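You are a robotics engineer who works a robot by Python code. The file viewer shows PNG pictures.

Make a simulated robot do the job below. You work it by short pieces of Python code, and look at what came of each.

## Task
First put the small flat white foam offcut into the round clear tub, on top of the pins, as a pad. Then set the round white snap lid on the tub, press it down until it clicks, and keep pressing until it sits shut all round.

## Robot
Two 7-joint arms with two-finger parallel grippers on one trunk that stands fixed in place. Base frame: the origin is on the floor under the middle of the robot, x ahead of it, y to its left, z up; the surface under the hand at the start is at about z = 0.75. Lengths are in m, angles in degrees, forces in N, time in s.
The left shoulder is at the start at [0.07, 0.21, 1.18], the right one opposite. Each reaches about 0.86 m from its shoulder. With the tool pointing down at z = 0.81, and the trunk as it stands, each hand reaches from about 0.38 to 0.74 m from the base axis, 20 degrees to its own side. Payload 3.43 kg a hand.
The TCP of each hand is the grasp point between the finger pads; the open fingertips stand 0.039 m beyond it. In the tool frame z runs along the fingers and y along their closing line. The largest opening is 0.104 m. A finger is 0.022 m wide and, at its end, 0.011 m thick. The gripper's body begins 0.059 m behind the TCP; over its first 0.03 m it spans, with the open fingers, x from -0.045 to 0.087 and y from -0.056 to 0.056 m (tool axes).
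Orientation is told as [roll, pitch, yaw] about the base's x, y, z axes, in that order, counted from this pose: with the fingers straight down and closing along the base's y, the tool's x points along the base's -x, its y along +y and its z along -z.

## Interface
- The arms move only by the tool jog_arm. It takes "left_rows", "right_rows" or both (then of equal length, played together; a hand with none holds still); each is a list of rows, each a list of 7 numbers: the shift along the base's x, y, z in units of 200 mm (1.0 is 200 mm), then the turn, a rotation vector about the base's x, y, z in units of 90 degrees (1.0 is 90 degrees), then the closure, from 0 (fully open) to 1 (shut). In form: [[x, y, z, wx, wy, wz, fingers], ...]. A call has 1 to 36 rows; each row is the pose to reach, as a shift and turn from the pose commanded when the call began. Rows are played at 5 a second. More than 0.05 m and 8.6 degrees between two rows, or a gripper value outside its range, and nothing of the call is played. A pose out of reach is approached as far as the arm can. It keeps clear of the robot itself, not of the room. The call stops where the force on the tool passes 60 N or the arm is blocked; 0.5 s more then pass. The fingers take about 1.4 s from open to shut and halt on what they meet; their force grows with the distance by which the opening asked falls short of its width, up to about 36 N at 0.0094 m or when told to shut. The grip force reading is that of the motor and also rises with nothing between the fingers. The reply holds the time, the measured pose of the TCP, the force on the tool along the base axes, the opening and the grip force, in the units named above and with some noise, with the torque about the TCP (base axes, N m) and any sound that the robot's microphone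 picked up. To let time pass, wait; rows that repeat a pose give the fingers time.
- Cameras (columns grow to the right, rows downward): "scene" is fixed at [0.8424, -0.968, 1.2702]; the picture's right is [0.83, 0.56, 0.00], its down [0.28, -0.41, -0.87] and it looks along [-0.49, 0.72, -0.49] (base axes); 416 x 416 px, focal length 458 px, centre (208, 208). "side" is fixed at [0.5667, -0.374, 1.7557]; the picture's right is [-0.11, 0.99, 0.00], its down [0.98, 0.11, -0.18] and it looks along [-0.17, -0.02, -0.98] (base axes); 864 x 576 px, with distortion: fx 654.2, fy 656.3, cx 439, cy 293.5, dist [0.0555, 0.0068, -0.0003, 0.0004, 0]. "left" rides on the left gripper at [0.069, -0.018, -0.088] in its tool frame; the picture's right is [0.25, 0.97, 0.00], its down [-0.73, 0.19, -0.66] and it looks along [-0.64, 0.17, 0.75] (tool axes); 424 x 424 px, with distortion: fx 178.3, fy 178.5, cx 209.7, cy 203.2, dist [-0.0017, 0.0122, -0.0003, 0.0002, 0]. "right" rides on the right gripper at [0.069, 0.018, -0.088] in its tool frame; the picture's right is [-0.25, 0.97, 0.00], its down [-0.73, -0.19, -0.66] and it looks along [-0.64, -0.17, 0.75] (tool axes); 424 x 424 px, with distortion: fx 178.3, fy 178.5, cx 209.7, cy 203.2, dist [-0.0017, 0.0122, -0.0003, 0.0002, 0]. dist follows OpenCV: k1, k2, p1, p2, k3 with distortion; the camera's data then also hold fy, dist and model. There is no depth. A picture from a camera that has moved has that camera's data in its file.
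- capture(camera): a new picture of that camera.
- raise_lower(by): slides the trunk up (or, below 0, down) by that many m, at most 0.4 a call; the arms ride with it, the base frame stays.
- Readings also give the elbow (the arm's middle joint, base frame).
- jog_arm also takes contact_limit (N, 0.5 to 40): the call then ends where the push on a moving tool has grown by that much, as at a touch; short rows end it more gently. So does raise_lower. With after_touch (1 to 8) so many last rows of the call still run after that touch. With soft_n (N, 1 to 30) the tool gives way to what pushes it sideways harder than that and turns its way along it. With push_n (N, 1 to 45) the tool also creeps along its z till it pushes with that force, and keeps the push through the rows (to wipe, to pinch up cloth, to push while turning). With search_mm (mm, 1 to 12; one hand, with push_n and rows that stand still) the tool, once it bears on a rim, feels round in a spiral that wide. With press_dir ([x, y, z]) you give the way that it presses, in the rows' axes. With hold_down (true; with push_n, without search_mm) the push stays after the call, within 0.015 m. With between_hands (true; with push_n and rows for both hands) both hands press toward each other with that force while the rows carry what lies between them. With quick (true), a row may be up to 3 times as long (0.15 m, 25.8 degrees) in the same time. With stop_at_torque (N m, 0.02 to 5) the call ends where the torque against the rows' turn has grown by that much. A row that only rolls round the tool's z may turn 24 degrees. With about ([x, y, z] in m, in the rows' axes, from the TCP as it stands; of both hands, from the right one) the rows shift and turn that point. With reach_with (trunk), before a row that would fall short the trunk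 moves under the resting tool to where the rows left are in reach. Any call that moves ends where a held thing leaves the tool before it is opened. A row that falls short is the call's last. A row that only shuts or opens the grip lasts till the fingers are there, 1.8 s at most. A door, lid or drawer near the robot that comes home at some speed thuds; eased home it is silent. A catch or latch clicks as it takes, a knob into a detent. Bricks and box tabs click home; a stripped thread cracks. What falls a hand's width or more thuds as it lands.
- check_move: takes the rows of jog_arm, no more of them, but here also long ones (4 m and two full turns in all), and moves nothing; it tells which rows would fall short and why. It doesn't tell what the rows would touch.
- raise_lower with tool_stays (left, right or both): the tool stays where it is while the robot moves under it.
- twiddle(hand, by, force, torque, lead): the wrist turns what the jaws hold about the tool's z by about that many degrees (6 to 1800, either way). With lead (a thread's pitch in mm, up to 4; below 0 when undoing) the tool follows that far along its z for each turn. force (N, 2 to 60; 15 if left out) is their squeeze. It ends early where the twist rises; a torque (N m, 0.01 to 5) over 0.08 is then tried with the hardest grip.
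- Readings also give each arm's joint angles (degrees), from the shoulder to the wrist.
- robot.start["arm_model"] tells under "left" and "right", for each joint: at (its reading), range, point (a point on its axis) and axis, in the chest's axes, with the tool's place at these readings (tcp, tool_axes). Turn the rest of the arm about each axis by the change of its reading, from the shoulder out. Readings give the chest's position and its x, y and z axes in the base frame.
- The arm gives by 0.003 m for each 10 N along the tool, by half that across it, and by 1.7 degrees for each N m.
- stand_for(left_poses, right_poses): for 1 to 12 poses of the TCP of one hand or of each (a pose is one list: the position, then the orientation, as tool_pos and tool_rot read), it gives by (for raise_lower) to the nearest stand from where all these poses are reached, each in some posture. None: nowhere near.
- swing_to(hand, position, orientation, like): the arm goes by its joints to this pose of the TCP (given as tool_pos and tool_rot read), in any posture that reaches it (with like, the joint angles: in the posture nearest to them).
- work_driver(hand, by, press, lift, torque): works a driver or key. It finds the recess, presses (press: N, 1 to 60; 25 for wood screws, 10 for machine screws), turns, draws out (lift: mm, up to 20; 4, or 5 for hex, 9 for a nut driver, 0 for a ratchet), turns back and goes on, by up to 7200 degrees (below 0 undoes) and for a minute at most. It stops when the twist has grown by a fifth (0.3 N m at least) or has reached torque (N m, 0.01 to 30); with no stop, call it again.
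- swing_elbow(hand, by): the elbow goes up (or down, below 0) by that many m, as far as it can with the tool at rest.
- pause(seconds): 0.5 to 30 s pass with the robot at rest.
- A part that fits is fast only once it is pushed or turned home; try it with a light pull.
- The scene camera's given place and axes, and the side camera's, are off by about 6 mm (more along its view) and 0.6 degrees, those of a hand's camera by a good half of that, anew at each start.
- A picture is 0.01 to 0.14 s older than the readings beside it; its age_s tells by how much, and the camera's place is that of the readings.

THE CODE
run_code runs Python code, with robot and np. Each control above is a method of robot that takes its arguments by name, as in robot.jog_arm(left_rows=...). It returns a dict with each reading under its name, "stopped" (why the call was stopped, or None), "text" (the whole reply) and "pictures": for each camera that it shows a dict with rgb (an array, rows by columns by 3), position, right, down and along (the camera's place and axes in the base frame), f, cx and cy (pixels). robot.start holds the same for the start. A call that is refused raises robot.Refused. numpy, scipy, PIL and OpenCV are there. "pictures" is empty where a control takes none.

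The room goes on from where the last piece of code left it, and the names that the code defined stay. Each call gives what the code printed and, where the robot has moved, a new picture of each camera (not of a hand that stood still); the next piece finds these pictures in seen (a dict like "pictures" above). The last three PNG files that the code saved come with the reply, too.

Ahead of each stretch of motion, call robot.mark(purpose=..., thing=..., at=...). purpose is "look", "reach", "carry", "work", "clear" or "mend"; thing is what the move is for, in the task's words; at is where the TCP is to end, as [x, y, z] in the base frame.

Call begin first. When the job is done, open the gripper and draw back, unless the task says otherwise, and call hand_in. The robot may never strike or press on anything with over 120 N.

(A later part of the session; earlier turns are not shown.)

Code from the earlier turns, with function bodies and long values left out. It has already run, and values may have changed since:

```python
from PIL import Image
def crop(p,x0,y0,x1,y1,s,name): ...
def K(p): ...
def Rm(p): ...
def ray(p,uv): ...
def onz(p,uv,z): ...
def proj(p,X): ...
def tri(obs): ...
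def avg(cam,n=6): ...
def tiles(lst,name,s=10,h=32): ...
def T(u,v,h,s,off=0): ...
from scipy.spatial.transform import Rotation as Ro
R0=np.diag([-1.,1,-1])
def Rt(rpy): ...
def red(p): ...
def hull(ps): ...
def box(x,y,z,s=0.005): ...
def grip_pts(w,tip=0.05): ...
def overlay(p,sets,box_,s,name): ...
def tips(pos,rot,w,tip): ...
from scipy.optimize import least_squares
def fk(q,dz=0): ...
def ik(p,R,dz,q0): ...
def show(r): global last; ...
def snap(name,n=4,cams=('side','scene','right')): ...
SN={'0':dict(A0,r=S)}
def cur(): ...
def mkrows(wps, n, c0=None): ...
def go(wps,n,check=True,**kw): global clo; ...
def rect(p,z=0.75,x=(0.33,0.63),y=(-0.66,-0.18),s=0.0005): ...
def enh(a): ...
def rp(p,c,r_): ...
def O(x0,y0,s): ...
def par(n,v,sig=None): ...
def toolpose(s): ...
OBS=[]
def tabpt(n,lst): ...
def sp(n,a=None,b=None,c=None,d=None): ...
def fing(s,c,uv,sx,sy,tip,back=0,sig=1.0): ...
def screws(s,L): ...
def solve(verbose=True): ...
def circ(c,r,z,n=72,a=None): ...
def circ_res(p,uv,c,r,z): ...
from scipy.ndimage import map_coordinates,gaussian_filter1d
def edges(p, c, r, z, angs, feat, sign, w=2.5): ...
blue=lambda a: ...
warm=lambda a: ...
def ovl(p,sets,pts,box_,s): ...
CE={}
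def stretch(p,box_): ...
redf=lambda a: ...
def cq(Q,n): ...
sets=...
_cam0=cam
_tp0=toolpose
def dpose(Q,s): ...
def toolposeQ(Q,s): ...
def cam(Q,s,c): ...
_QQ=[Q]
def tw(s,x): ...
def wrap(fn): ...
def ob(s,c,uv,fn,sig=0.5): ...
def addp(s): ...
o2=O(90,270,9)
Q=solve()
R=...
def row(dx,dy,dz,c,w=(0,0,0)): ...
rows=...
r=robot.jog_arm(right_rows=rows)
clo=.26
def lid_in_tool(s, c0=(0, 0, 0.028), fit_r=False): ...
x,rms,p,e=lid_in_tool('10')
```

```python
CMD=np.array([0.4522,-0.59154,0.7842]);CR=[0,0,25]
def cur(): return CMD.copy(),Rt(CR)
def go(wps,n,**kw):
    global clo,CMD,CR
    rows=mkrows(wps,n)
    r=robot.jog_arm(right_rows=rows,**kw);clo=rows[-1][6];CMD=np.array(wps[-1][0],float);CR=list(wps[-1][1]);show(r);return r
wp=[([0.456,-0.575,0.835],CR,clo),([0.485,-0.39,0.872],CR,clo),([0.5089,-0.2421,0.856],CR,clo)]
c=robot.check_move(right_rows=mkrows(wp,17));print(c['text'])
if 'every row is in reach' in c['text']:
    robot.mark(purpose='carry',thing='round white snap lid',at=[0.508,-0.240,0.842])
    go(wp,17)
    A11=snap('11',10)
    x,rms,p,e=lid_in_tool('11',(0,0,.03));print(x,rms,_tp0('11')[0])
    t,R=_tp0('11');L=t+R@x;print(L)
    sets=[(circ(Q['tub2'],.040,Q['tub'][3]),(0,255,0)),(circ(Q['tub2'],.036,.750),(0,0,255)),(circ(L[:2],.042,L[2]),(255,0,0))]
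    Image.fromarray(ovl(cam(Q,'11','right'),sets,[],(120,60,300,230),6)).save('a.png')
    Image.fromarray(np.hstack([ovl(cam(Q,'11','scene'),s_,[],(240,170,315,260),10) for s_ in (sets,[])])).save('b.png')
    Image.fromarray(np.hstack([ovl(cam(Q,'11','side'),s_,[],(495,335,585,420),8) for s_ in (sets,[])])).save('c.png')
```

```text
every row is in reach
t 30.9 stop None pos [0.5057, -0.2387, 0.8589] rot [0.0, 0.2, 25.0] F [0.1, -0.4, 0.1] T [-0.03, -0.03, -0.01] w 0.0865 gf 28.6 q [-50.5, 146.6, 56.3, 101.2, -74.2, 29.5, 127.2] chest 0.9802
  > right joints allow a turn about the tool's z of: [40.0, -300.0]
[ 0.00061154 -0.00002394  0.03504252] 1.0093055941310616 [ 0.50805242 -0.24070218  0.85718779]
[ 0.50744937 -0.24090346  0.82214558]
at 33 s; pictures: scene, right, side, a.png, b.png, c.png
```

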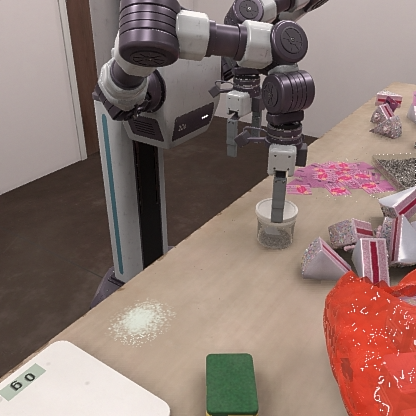

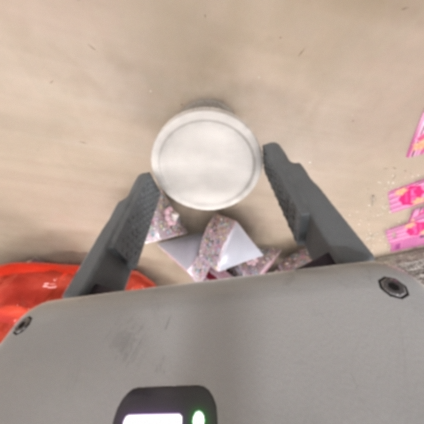

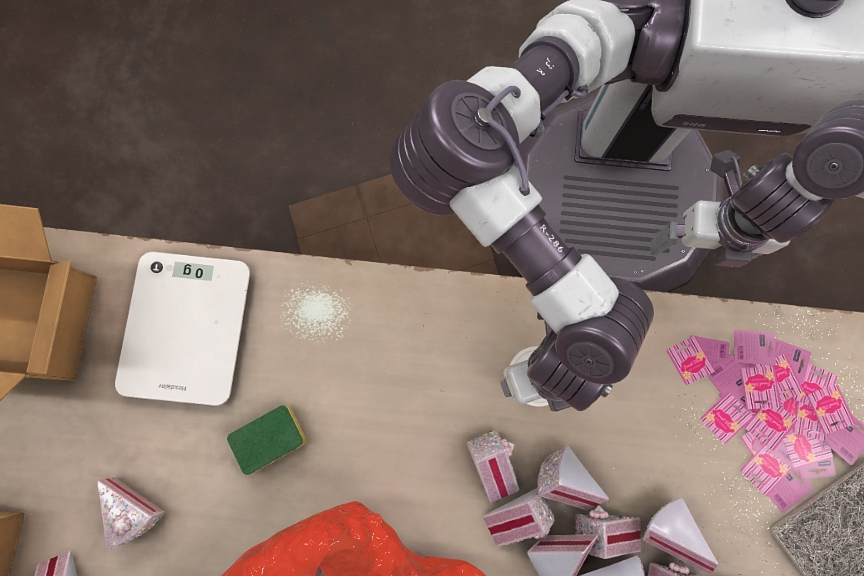

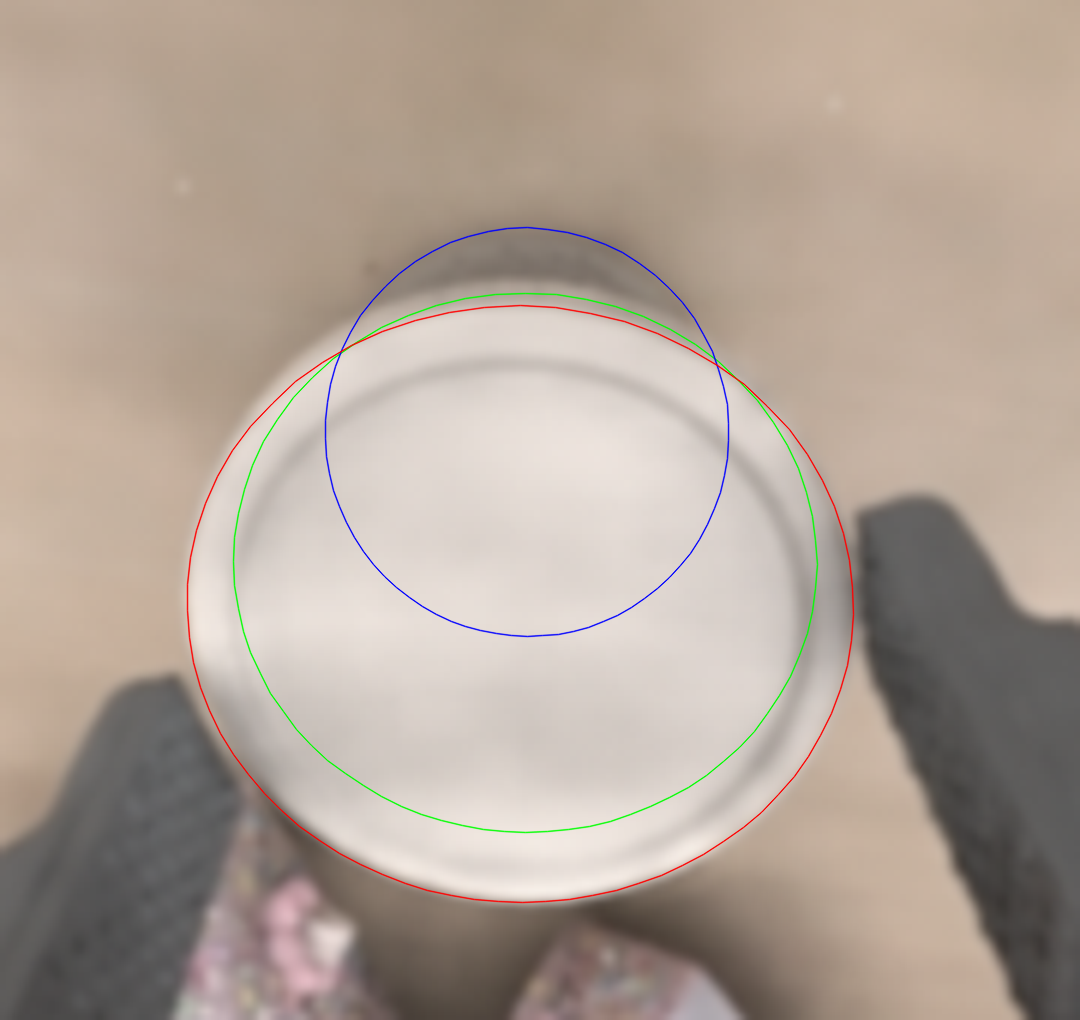

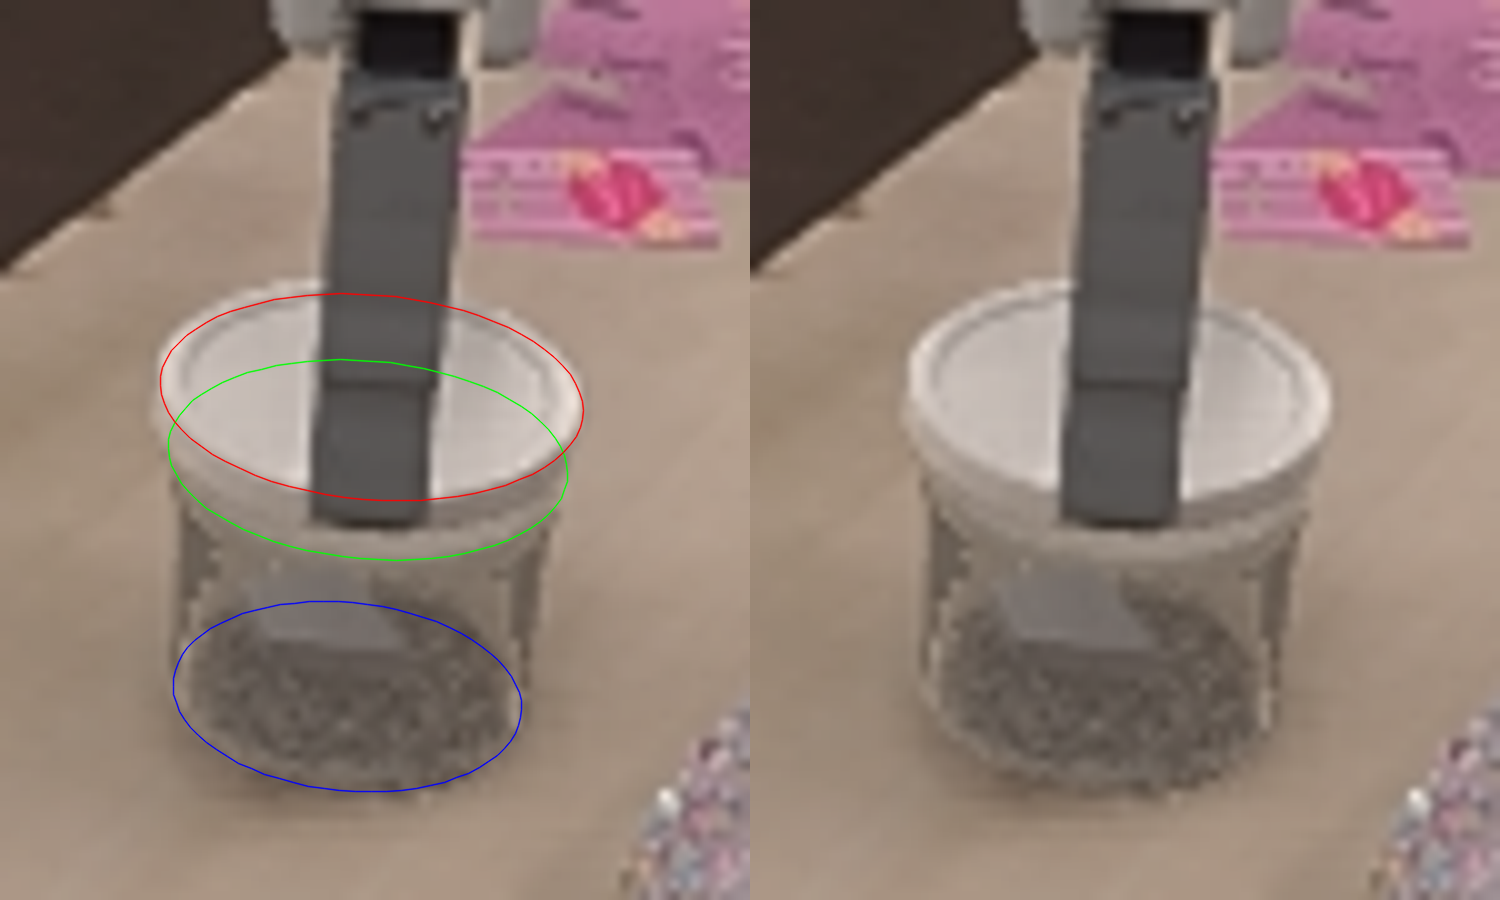

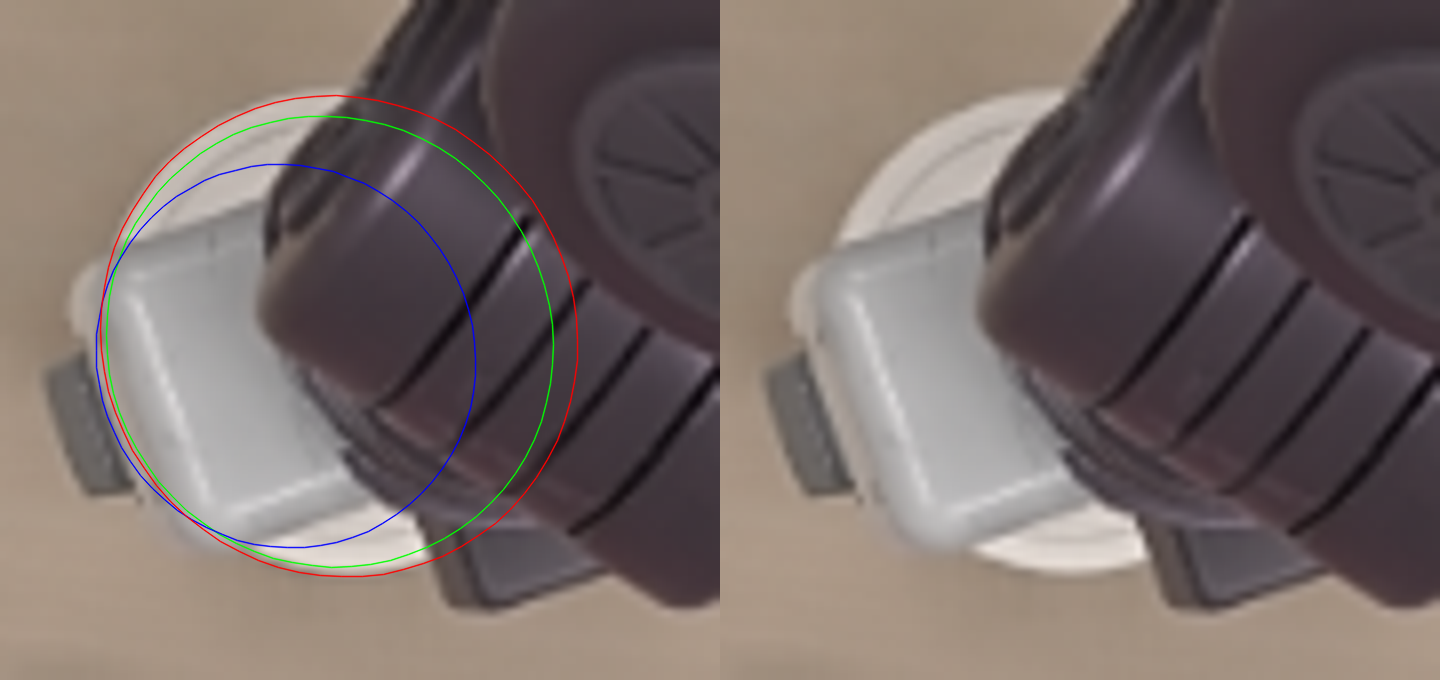

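```python
SN['12']=dict(seen,r=last)
def toolcam(s):
    p=dict(_cam0(Q,s,'right'));t,R=_tp0(s)
    p['position']=(p['position']-t)@R
    for k in ('right','down','along'): p[k]=p[k]@R
    return p
def ridge(p,c,r,z,angs,w=3):
    im=p['rgb'].astype(float).mean(2);out=[]
    for a in angs:
        uv=proj(p,circ(c,r,z,a=a+np.linspace(-4,4,9)));t=np.gradient(uv,axis=0);t/=np.linalg.norm(t,axis=1)[:,None];nn=np.c_[t[:,1],-t[:,0]]
        s=np.arange(-w-4,w+4.01,0.1);pts=uv[:,None]+nn[:,None]*s[None,:,None]-0.5
        pr=map_coordinates(im,[pts[...,1],pts[...,0]],order=1).mean(0);gr=gaussian_filter1d(pr,9,order=2);gr[abs(s)>w]=-1e9
        out.append(uv[4]+nn[4]*s[np.argmax(gr)])
    return np.array(out)
ims=[]
for s,z in (('10',.0305),('11',.034),('12',.034)):
    p=toolcam(s);e=ridge(p,np.array([.001,0]),.0357,z,range(0,360,10),2.5)
    r_=least_squares(lambda x:circ_res(p,e,x[:2],.0357,x[2]),[0,0,z],x_scale=.001,loss='soft_l1',f_scale=.3)
    print(s,r_.x,np.sqrt((r_.fun**2).mean()),r_.fun.round(1))
    ims.append(ovl(p,[(circ(r_.x[:2],.0421,r_.x[2]-.0005),(0,255,0))],e,(135,90,285,225),4))
Image.fromarray(np.hstack(ims)).save('a.png')
# lid against tub in the fixed cameras
ps=cam(Q,'11','scene');pd=cam(Q,'11','side')
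es=edges(ps,L[:2],.042,.824,list(range(-30,75,10))+list(range(145,260,10)),blue,-1,2)
ed=edges(pd,L[:2],.042,.824,list(range(190,250,8))+list(range(-15,20,8)),blue,-1,2)
r_=least_squares(lambda x:np.r_[circ_res(ps,es,x[:2],.0421,x[2]),circ_res(pd,ed,x[:2],.0421,x[2])],[.507,-.24,.824],x_scale=.001,loss='soft_l1',f_scale=.3)
print(r_.x,r_.fun.round(1),Q['tub2'],_tp0('12')[0])
Image.fromarray(ovl(ps,[(circ(r_.x[:2],.0421,r_.x[2]),(0,255,0))],es,(240,130,315,260),8)).save('b.png')
```

```text
10 [0.00160355 0.00000917 0.02876288] 0.10755056865076859 [-0.   0.1  0.  -0.1 -0.1  0.  -0.   0.  -0.1 -0.2 -0.   0.1  0.   0.2  0.1  0.1  0.   0.   0.2 -0.3 -0.2 -0.1 -0.   0.1  0.1 -0.1 -0.1  0.2 -0.2 -0.1 -0.
  0.1  0.1  0.1 -0.   0. ]
11 [0.0016491  0.00025307 0.03380637] 0.559515758053203 [ 0.2 -0.1 -0.2 -0.3 -0.3 -0.4 -0.4 -0.3 -0.1  0.   0.3  0.3  0.4  0.4  0.4  0.4  0.3  0.2  0.1 -0.3 -0.5 -0.2 -0.5 -0.5 -0.8 -0.5 -0.4  2.7 -0.3 -0.   0.1
  0.2  0.3  0.3  0.3  0.3]
12 [0.00160144 0.0002733  0.03384551] 0.6573073688797746 [ 0.2  0.  -0.2 -0.3 -0.4 -0.4 -0.4 -0.3 -0.2  0.1  0.2  0.4  0.4  0.4  0.4  0.4  0.2  0.3  0.1 -0.4 -0.5 -0.2 -0.5 -0.5 -2.  -0.9 -0.2  2.7 -0.4 -0.1  0.2
  0.1  0.3  0.4  0.4  0.3]
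[ 0.5065647  -0.24024421  0.82348772] [-0.6 -0.5 -0.3 -0.1 -0.   0.1  0.1  0.  -0.1 -0.2 -0.4 -0.7 -0.7 -0.3 -0.2 -0.2 -0.1  0.1  0.1 -0.3 -0.1 -0.4 -0.5  0.2  0.2  0.2  0.1  0.   0.   0.  -0.1
 -0.   0.1  0.1  0.1  0.1] [ 0.50760444 -0.24034958] [ 0.50809751 -0.24071014  0.85717983]
at 33 s; pictures: a.png, b.png
```

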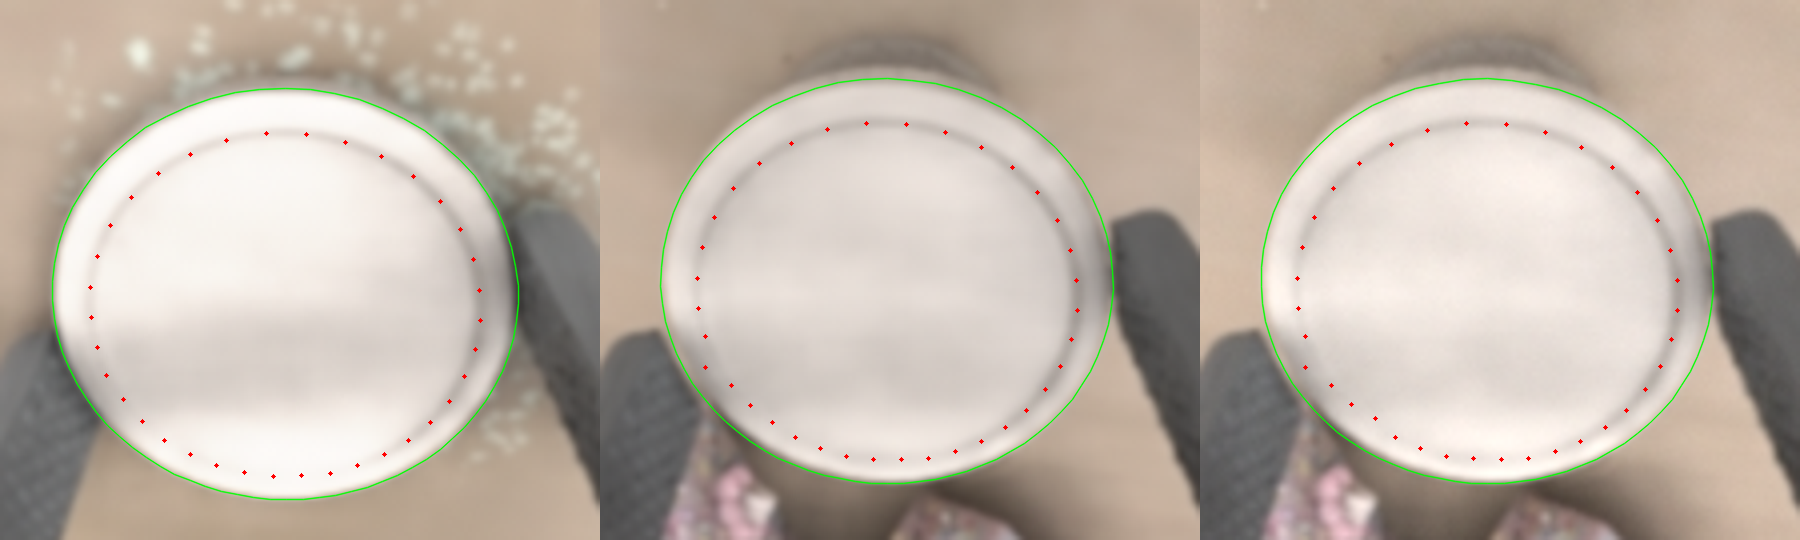

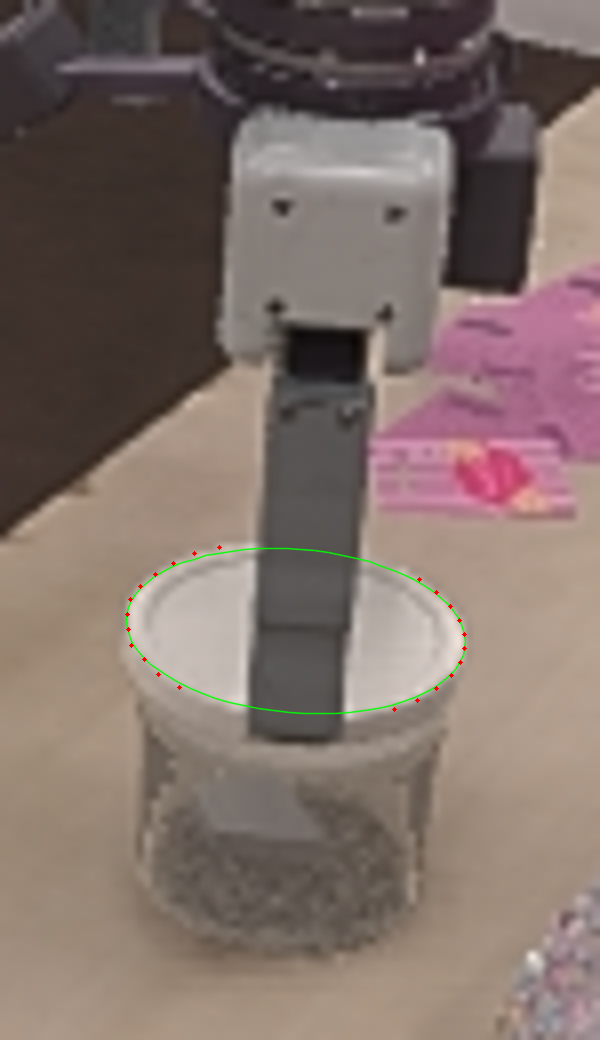

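```python
def incam(p,c,rv):
    M=Ro.from_rotvec([rv[0],rv[1],0]).as_matrix();q=dict(p);q['position']=(p['position']-c)@M
    for k in ('right','down','along'): q[k]=p[k]@M
    return q
Z2=np.zeros(2)
for s,z in (('10',.0305),('11',.034)):
    p=toolcam(s);e=ridge(p,np.array([.001,0]),.0357,z,range(0,360,10),2.5)
    r_=least_squares(lambda x:circ_res(incam(p,x[:3],x[3:]),e,Z2,.036,0),[0,0,z,0,0],x_scale=[.001]*3+[.01]*2,loss='soft_l1',f_scale=.2)
    print(s,r_.x[:3],np.degrees(r_.x[3:]),r_.fun.round(1))
r_=least_squares(lambda x:np.r_[circ_res(incam(ps,x[:3],x[3:]),es,Z2,.0421,0),circ_res(incam(pd,x[:3],x[3:]),ed,Z2,.0421,0)],[.507,-.24,.824,0,0],x_scale=[.001]*3+[.01]*2,loss='soft_l1',f_scale=.3)
print(r_.x[:3],np.degrees(r_.x[3:]),np.degrees(np.r_[r_.x[3:],0]@Rt(CR)),r_.fun.round(1))
```

```text
10 [ 0.00103772 -0.00017672  0.02973115] [-0.17109236 -0.0659113 ] [-0.   0.1  0.  -0.  -0.   0.1  0.   0.  -0.  -0.1 -0.   0.1 -0.   0.1  0.1  0.  -0.  -0.   0.2 -0.4 -0.2 -0.1  0.   0.1  0.2 -0.  -0.   0.3 -0.1 -0.1 -0.
  0.   0.   0.  -0.  -0. ]
11 [ 0.00124277 -0.0000559   0.03454447] [-1.91997495  0.06557663] [ 0.1 -0.   0.   0.1  0.1 -0.  -0.1 -0.  -0.  -0.   0.1 -0.   0.  -0.   0.   0.   0.1  0.   0.1 -0.2 -0.2  0.2 -0.  -0.  -0.3  0.   0.   3.1 -0.1  0.   0.
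 -0.1 -0.  -0.  -0.1  0. ]
[ 0.50651613 -0.24013629  0.82339928] [1.92694544 1.14792013] [-2.23153767  0.22600662  0.        ] [-0.  -0.   0.1  0.1  0.1  0.1  0.1  0.1  0.1  0.1  0.  -0.1 -0.2  0.1  0.1  0.  -0.1  0.1  0.1 -0.2  0.1 -0.  -0.   0.2  0.2  0.2  0.1 -0.  -0.  -0.  -0.1
 -0.1  0.1  0.1  0.1  0.1]
at 33 s; pictures: none, as the robot has not moved
```

```python
w=(-1.75,-0.95,0)
rows=[row(.0003,.0006,-.002,clo,np.array(w)*.6),row(.0005,.0009,-.004,clo,w)]+[row(.0005,.0009,-z,clo,w) for z in (.006,.008,.010,.012,.014,.016)]
r=robot.jog_arm(right_rows=rows,contact_limit=4);show(r)
def lidfit(s,z0=.034):
    p=toolcam(s);x=np.array([.001,0,z0,0,0])
    for w_ in (4,2.5):
        e=ridge(incam(p,x[:3],x[3:]),Z2,.036,0,range(0,360,10),w_)
        r_=least_squares(lambda x:circ_res(incam(p,x[:3],x[3:]),e,Z2,.036,0),x,x_scale=[.001]*3+[.01]*2,loss='soft_l1',f_scale=.2);x=r_.x
    t,R=_tp0(s);print('lid in tool',x[:3].round(4),np.degrees(x[3:]).round(2),'med res',np.median(abs(r_.fun)).round(2),'world',(t+R@x[:3]).round(4));return x
def lidfix(s,z0=.815,sa=list(range(-30,75,10))+list(range(145,260,10)),da=list(range(190,250,8))+list(range(-15,20,8))):
    ps=cam(Q,s,'scene');pd=cam(Q,s,'side');x=np.r_[Q['tub2'],z0,0,0]
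    for w_ in (3,1.5):
        es=edges(incam(ps,x[:3],x[3:]),Z2,.042,0,sa,blue,-1,w_);ed=edges(incam(pd,x[:3],x[3:]),Z2,.042,0,da,blue,-1,w_)
        r_=least_squares(lambda x:np.r_[circ_res(incam(ps,x[:3],x[3:]),es,Z2,.0421,0),circ_res(incam(pd,x[:3],x[3:]),ed,Z2,.0421,0)],x,x_scale=[.001]*3+[.01]*2,loss='soft_l1',f_scale=.2);x=r_.x
    print('lid fixed cams',x[:3].round(4),np.degrees(x[3:]).round(2),'med res',np.median(abs(r_.fun)).round(2));return x
def views(s):
    Image.fromarray(ovl(SN[s]['right'],[],[],(120,70,300,240),5)).save('a.png')
    Image.fromarray(ovl(SN[s]['scene'],[],[],(240,180,315,260),12)).save('b.png')
snap('13',8);lidfit('13');lidfix('13');views('13')
```

```text
t 37.7 stop stopped in row 8 (right hand): the force on the tool changed by as much as was asked; the commanded pose now lies on the row's line, as far along as the tool got pos [0.507, -0.238, 0.8454] rot [-1.9, -0.2, 25.1] F [0.1, 0.3, 0.0] T [-0.01, 0.0, 0.0] w 0.0865 gf 28.6 q [-53.3, 146.2, 59.0, 102.3, -76.1, 25.4, 128.4] chest 0.9806
  > right joints allow a turn about the tool's z of: [40.0, -300.0]
  > stopped in row 8 (right hand): the force on the tool changed by as much as was asked; the commanded pose now lies on the row's line, as far along as the tool got
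lid in tool [ 0.0012 -0.0001  0.0346] [-1.99  0.34] med res 0.03 world [ 0.5069 -0.2408  0.8108]
lid fixed cams [ 0.5083 -0.2403  0.8111] [ 0.64 -0.22] med res 0.08
at 39 s; pictures: scene, right, side, a.png, b.png
```

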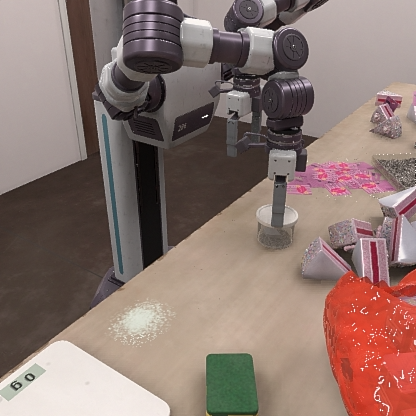

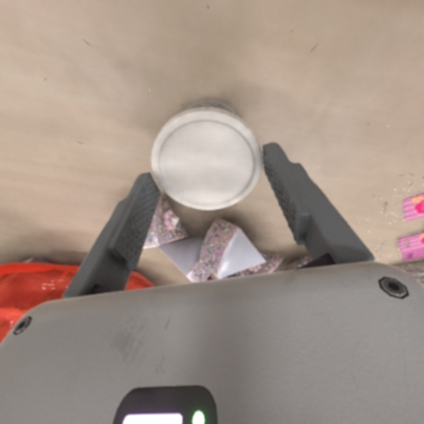

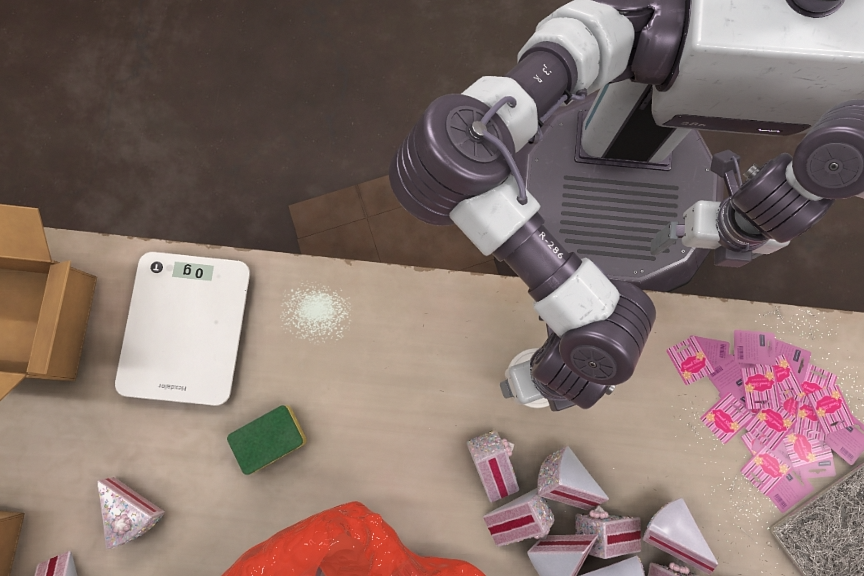

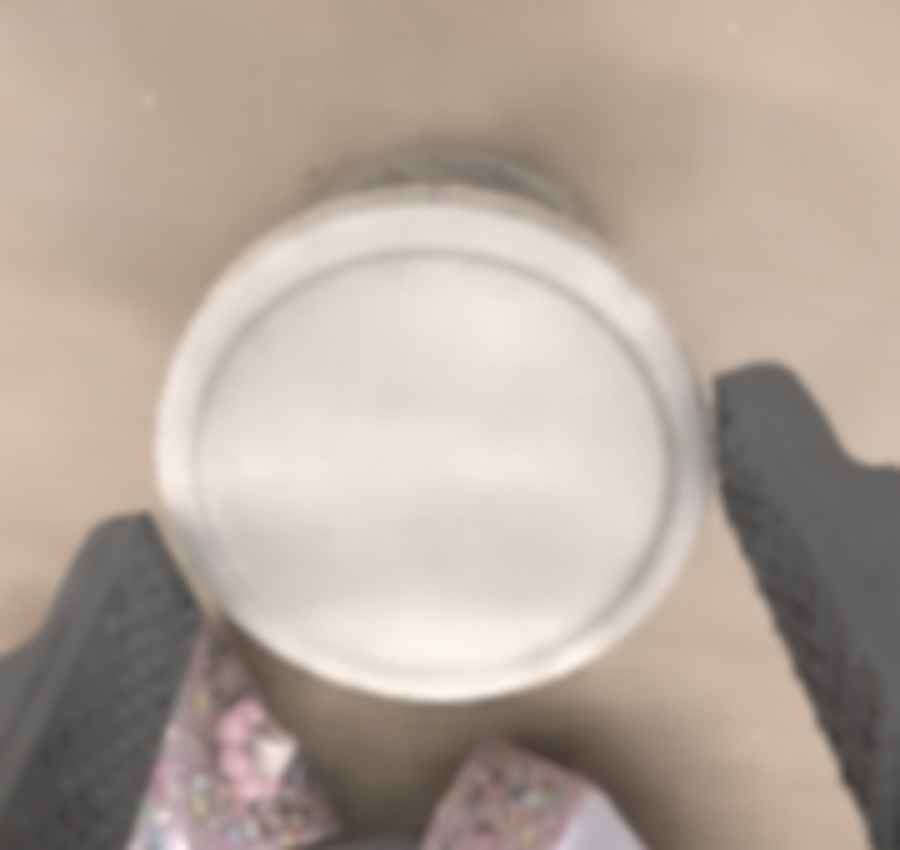

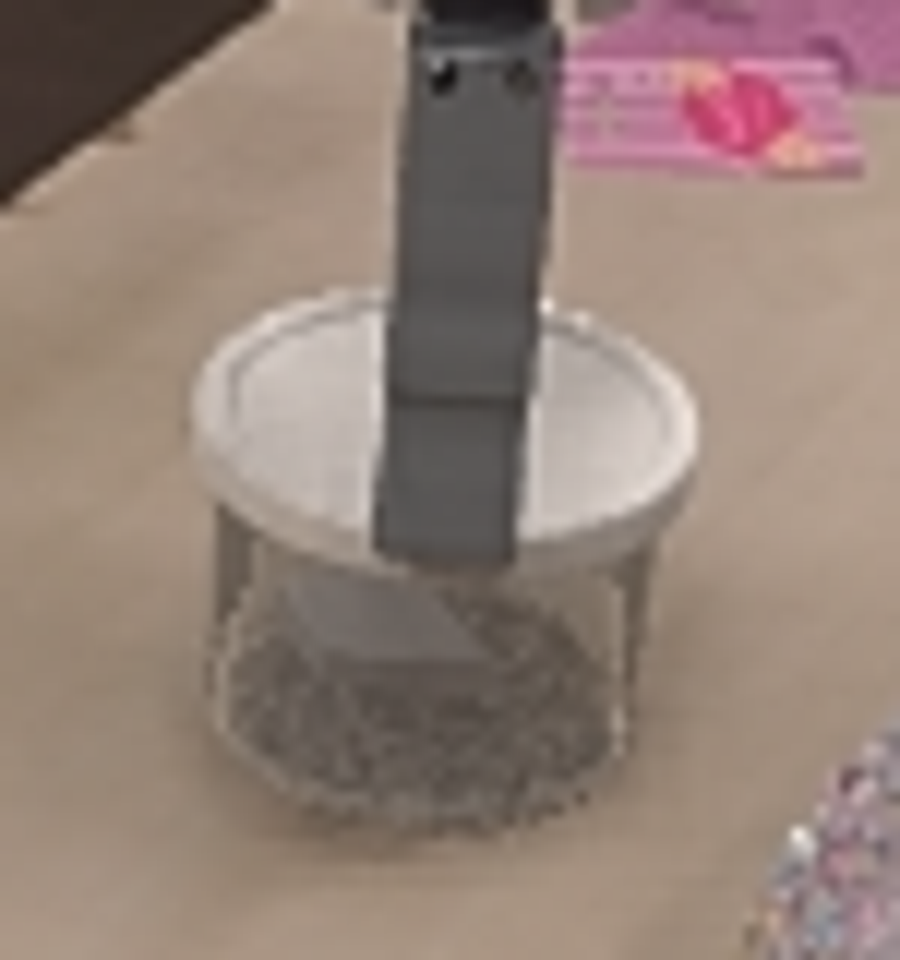

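```python
robot.mark(purpose='reach',thing='round white snap lid',at=[0.508,-0.240,0.843])
w=np.array([1.75,0.95,0])
rows=[row(0,0,0,.10),row(0,0,0,.08),row(0,0,.001,.08),row(-.0002,-.0008,.006,.08,w*.5),row(-.0005,-.0016,.010,.10,w),row(-.0005,-.0016,.010,.24,w),row(-.0005,-.0016,.007,.38,w),row(-.0005,-.0016,.003,.5,w),row(-.0005,-.0016,-.001,.5,w)]
r=robot.jog_arm(right_rows=rows);clo=.5;show(r)
snap('14',8);lidfit('14');lidfix('14',.811);views('14')
```

```text
t 42.2 stop None pos [0.5075, -0.2415, 0.8431] rot [0.3, 0.2, 25.0] F [-0.6, -0.1, -0.2] T [-0.02, 0.0, -0.02] w 0.0524 gf 0.1 q [-51.3, 146.2, 54.4, 102.0, -71.6, 28.3, 127.8] chest 0.9808
  > right joints allow a turn about the tool's z of: [40.0, -300.0]
lid in tool [-0.0008  0.0017  0.0319] [0.37 0.64] med res 0.12 world [ 0.5075 -0.2405  0.8118]
lid fixed cams [ 0.508  -0.2401  0.8109] [0.63 0.07] med res 0.09
at 44 s; pictures: scene, right, side, a.png, b.png
```

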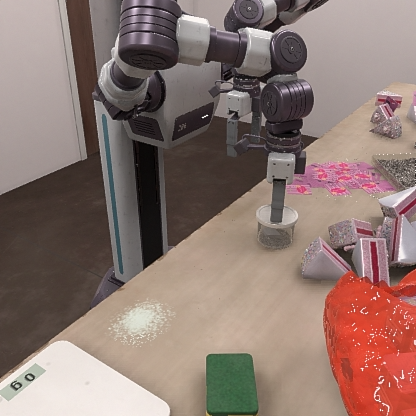

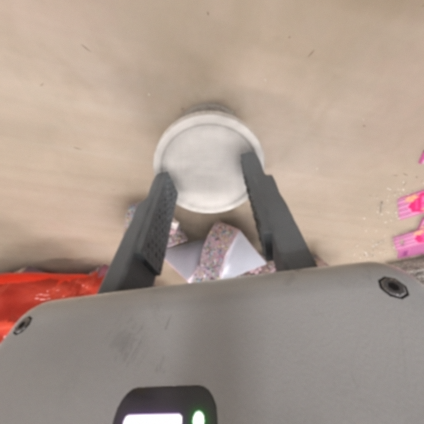

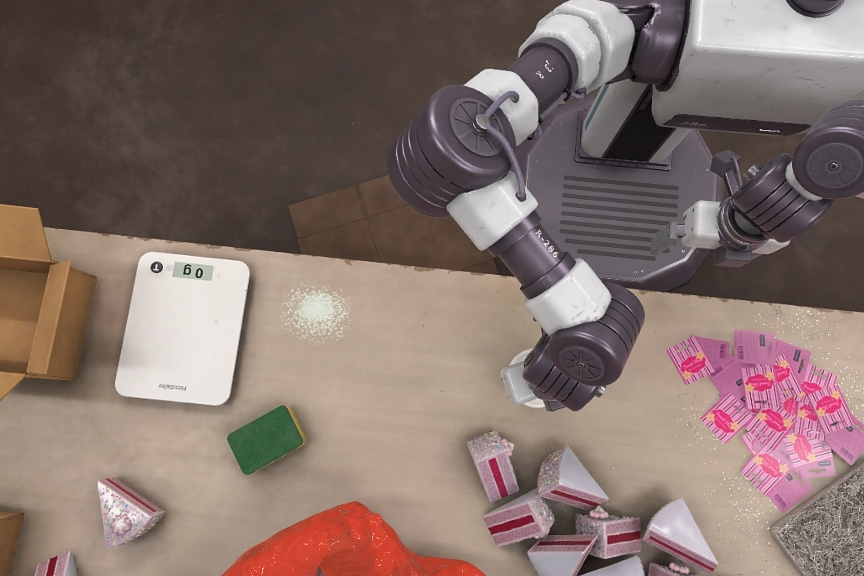

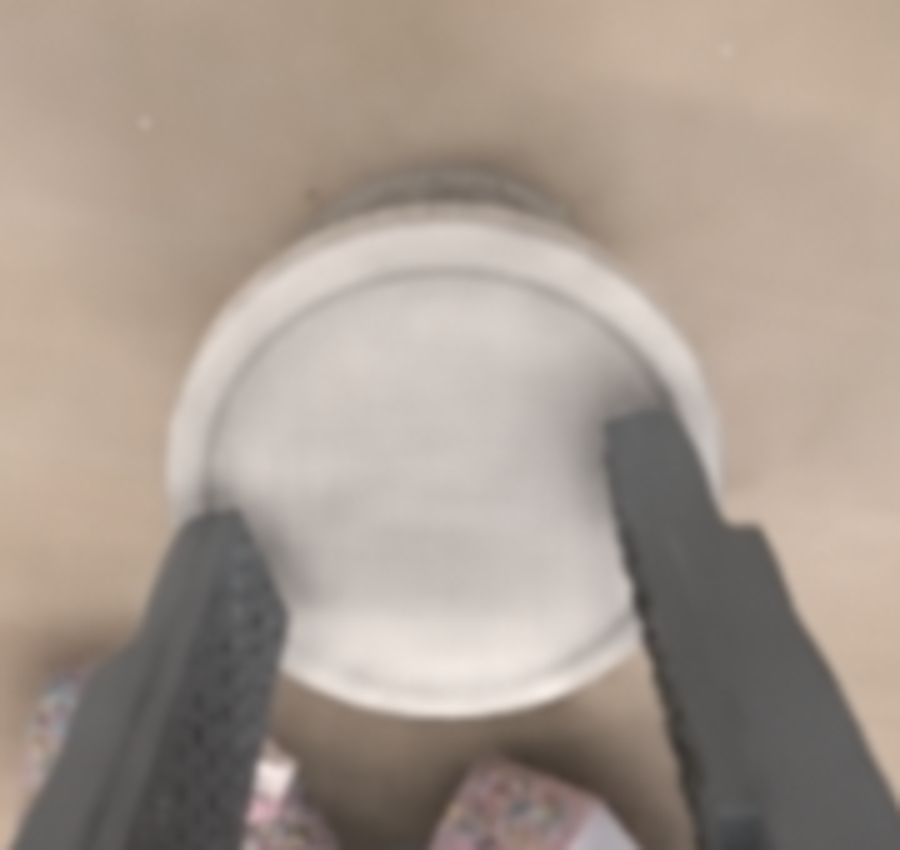

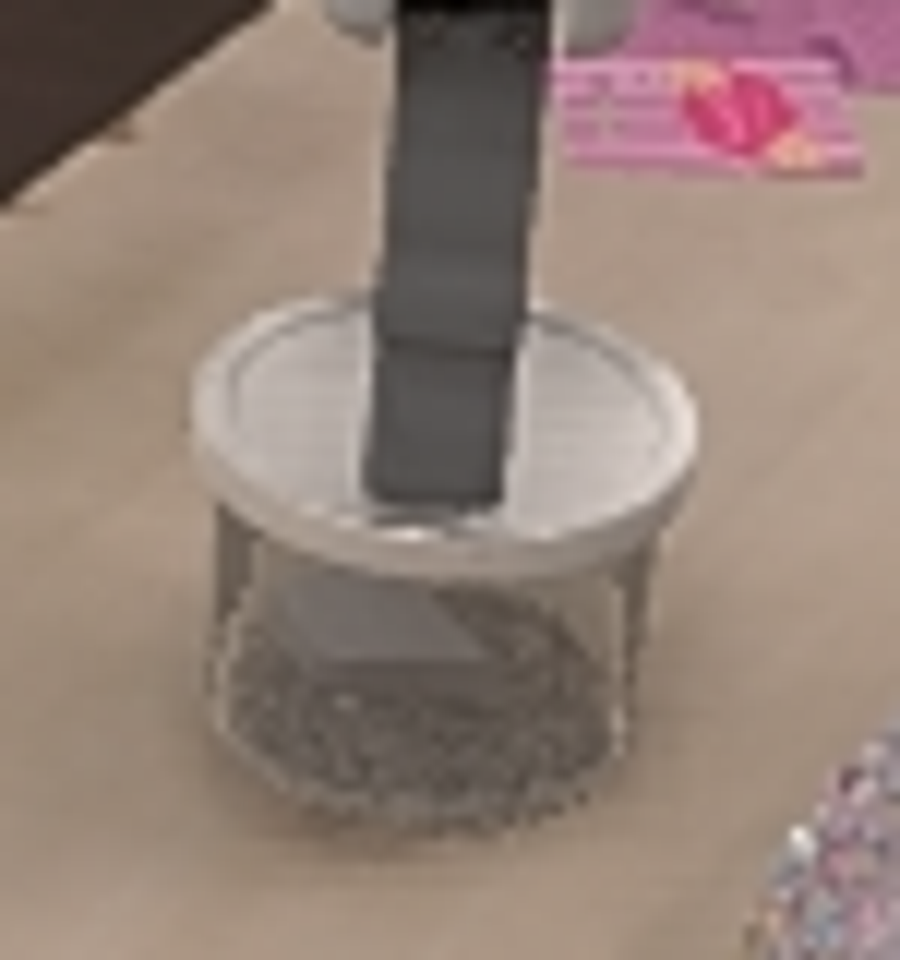

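```python
robot.mark(purpose='work',thing='round white snap lid',at=[0.508,-0.240,0.838])
rows=[row(0,.0017,-.0008,clo)]+[row(0,.0017,-z,clo) for z in (.0025,.0045,.0065,.0085,.0105,.012,.013,.013,.013)]
r=robot.jog_arm(right_rows=rows);show(r)
snap('15',8);lidfit('15',.03);lidfix('15',.81);views('15')
```

```text
t 45.7 stop None pos [0.5065, -0.2398, 0.8417] rot [-0.1, 0.0, 25.0] F [-2.4, -3.2, 22.6] T [-0.16, 0.03, -0.01] w 0.0524 gf 0.1 q [-51.9, 146.7, 54.2, 101.9, -71.0, 27.7, 128.3] chest 0.9809
  > right joints allow a turn about the tool's z of: [40.0, -300.0]
  > heard: snap
lid in tool [ 0.0001 -0.0005  0.0307] [-0.14  0.32] med res 0.07 world [ 0.5092 -0.2403  0.8104]
lid fixed cams [ 0.5081 -0.2398  0.8093] [1.75 0.03] med res 0.14
at 47 s; pictures: scene, right, side, a.png, b.png
```

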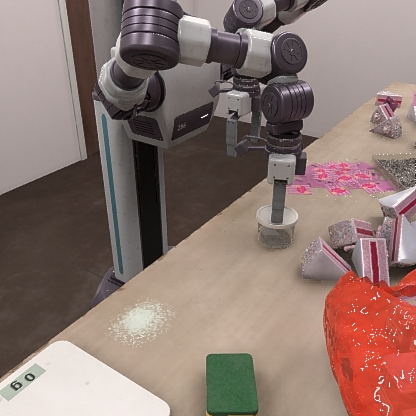

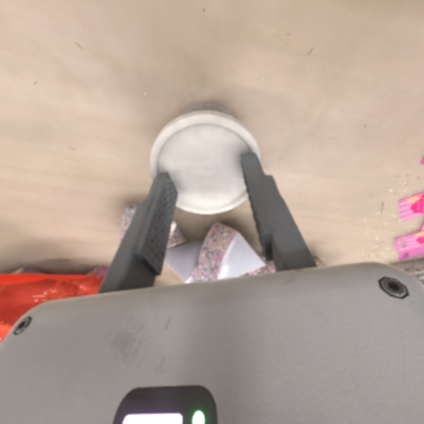

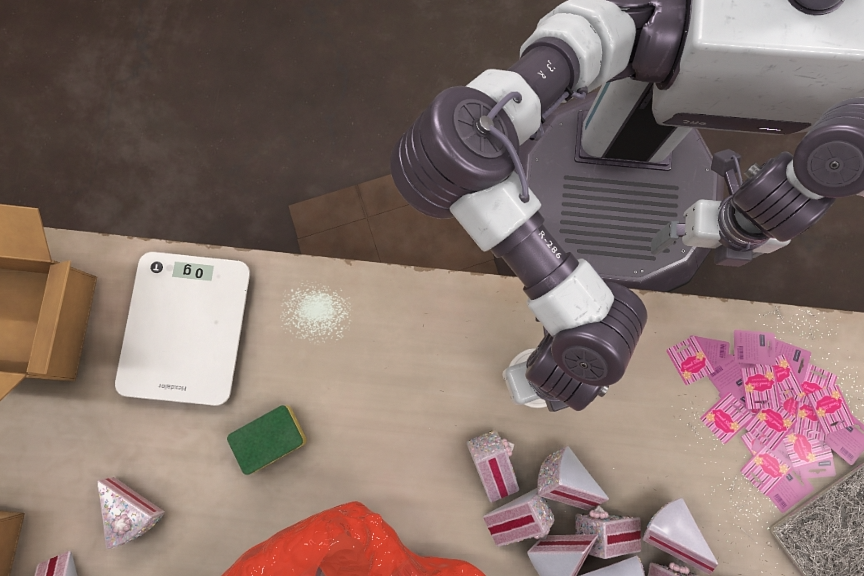

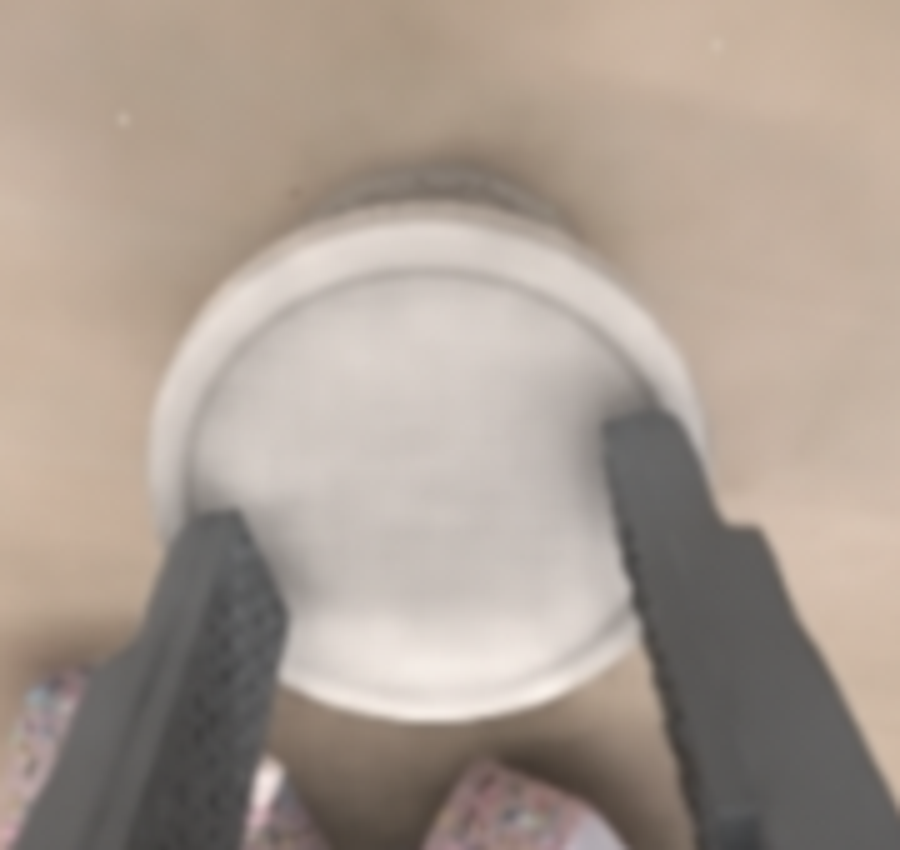

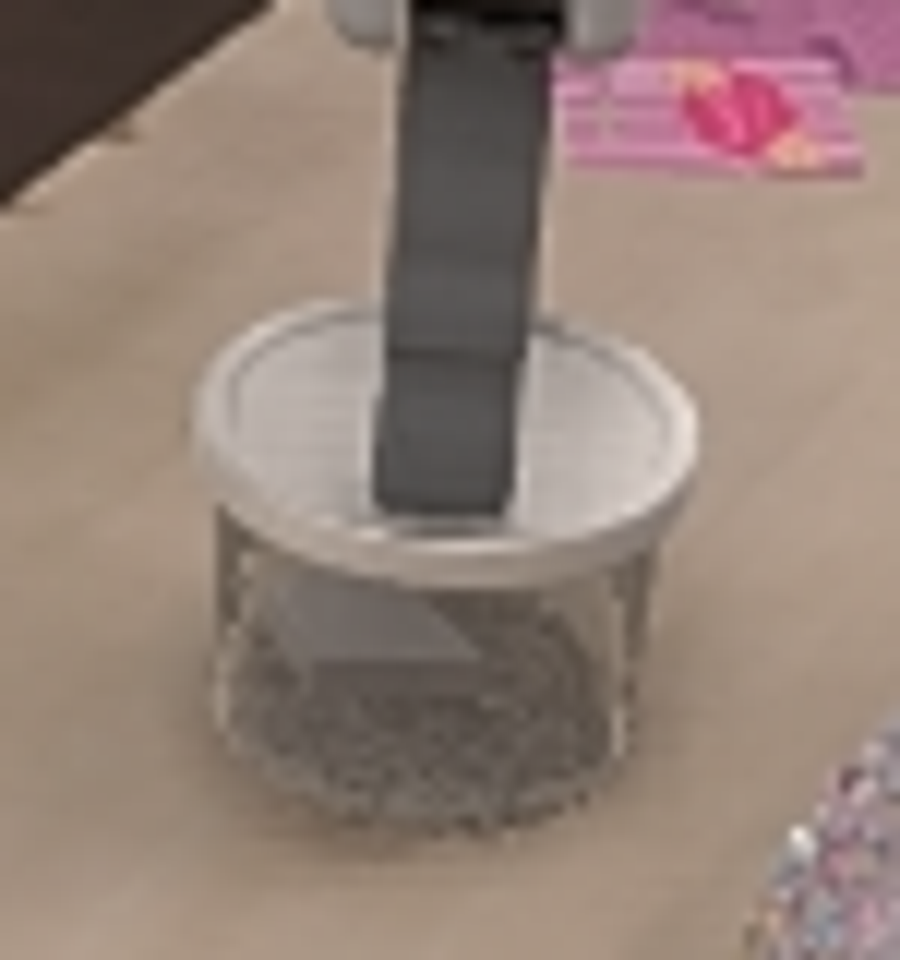

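```python
rows=[row(-.0003,-.0004,-z,clo) for z in (.0015,.003,.0045,.0058)]+[row(-.0003,-.0004,-.0058,clo)]*9
r=robot.jog_arm(right_rows=rows);show(r)
snap('16',8);lidfit('16',.03);lidfix('16',.809);views('16')
```

```text
t 52.6 stop None pos [0.5079, -0.2388, 0.8399] rot [0.0, -0.3, 25.1] F [-0.2, -1.6, 32.0] T [-0.1, 0.06, -0.01] w 0.0524 gf 0.1 q [-52.0, 146.5, 54.2, 101.9, -70.7, 27.5, 128.3] chest 0.9813
  > right joints allow a turn about the tool's z of: [40.0, -300.0]
lid in tool [ 0.0002 -0.0005  0.0305] [-0.24  0.54] med res 0.09 world [ 0.5087 -0.2385  0.8099]
lid fixed cams [ 0.5085 -0.2392  0.8091] [ 2.1 -0.1] med res 0.09
at 54 s; pictures: scene, side, a.png, b.png
```

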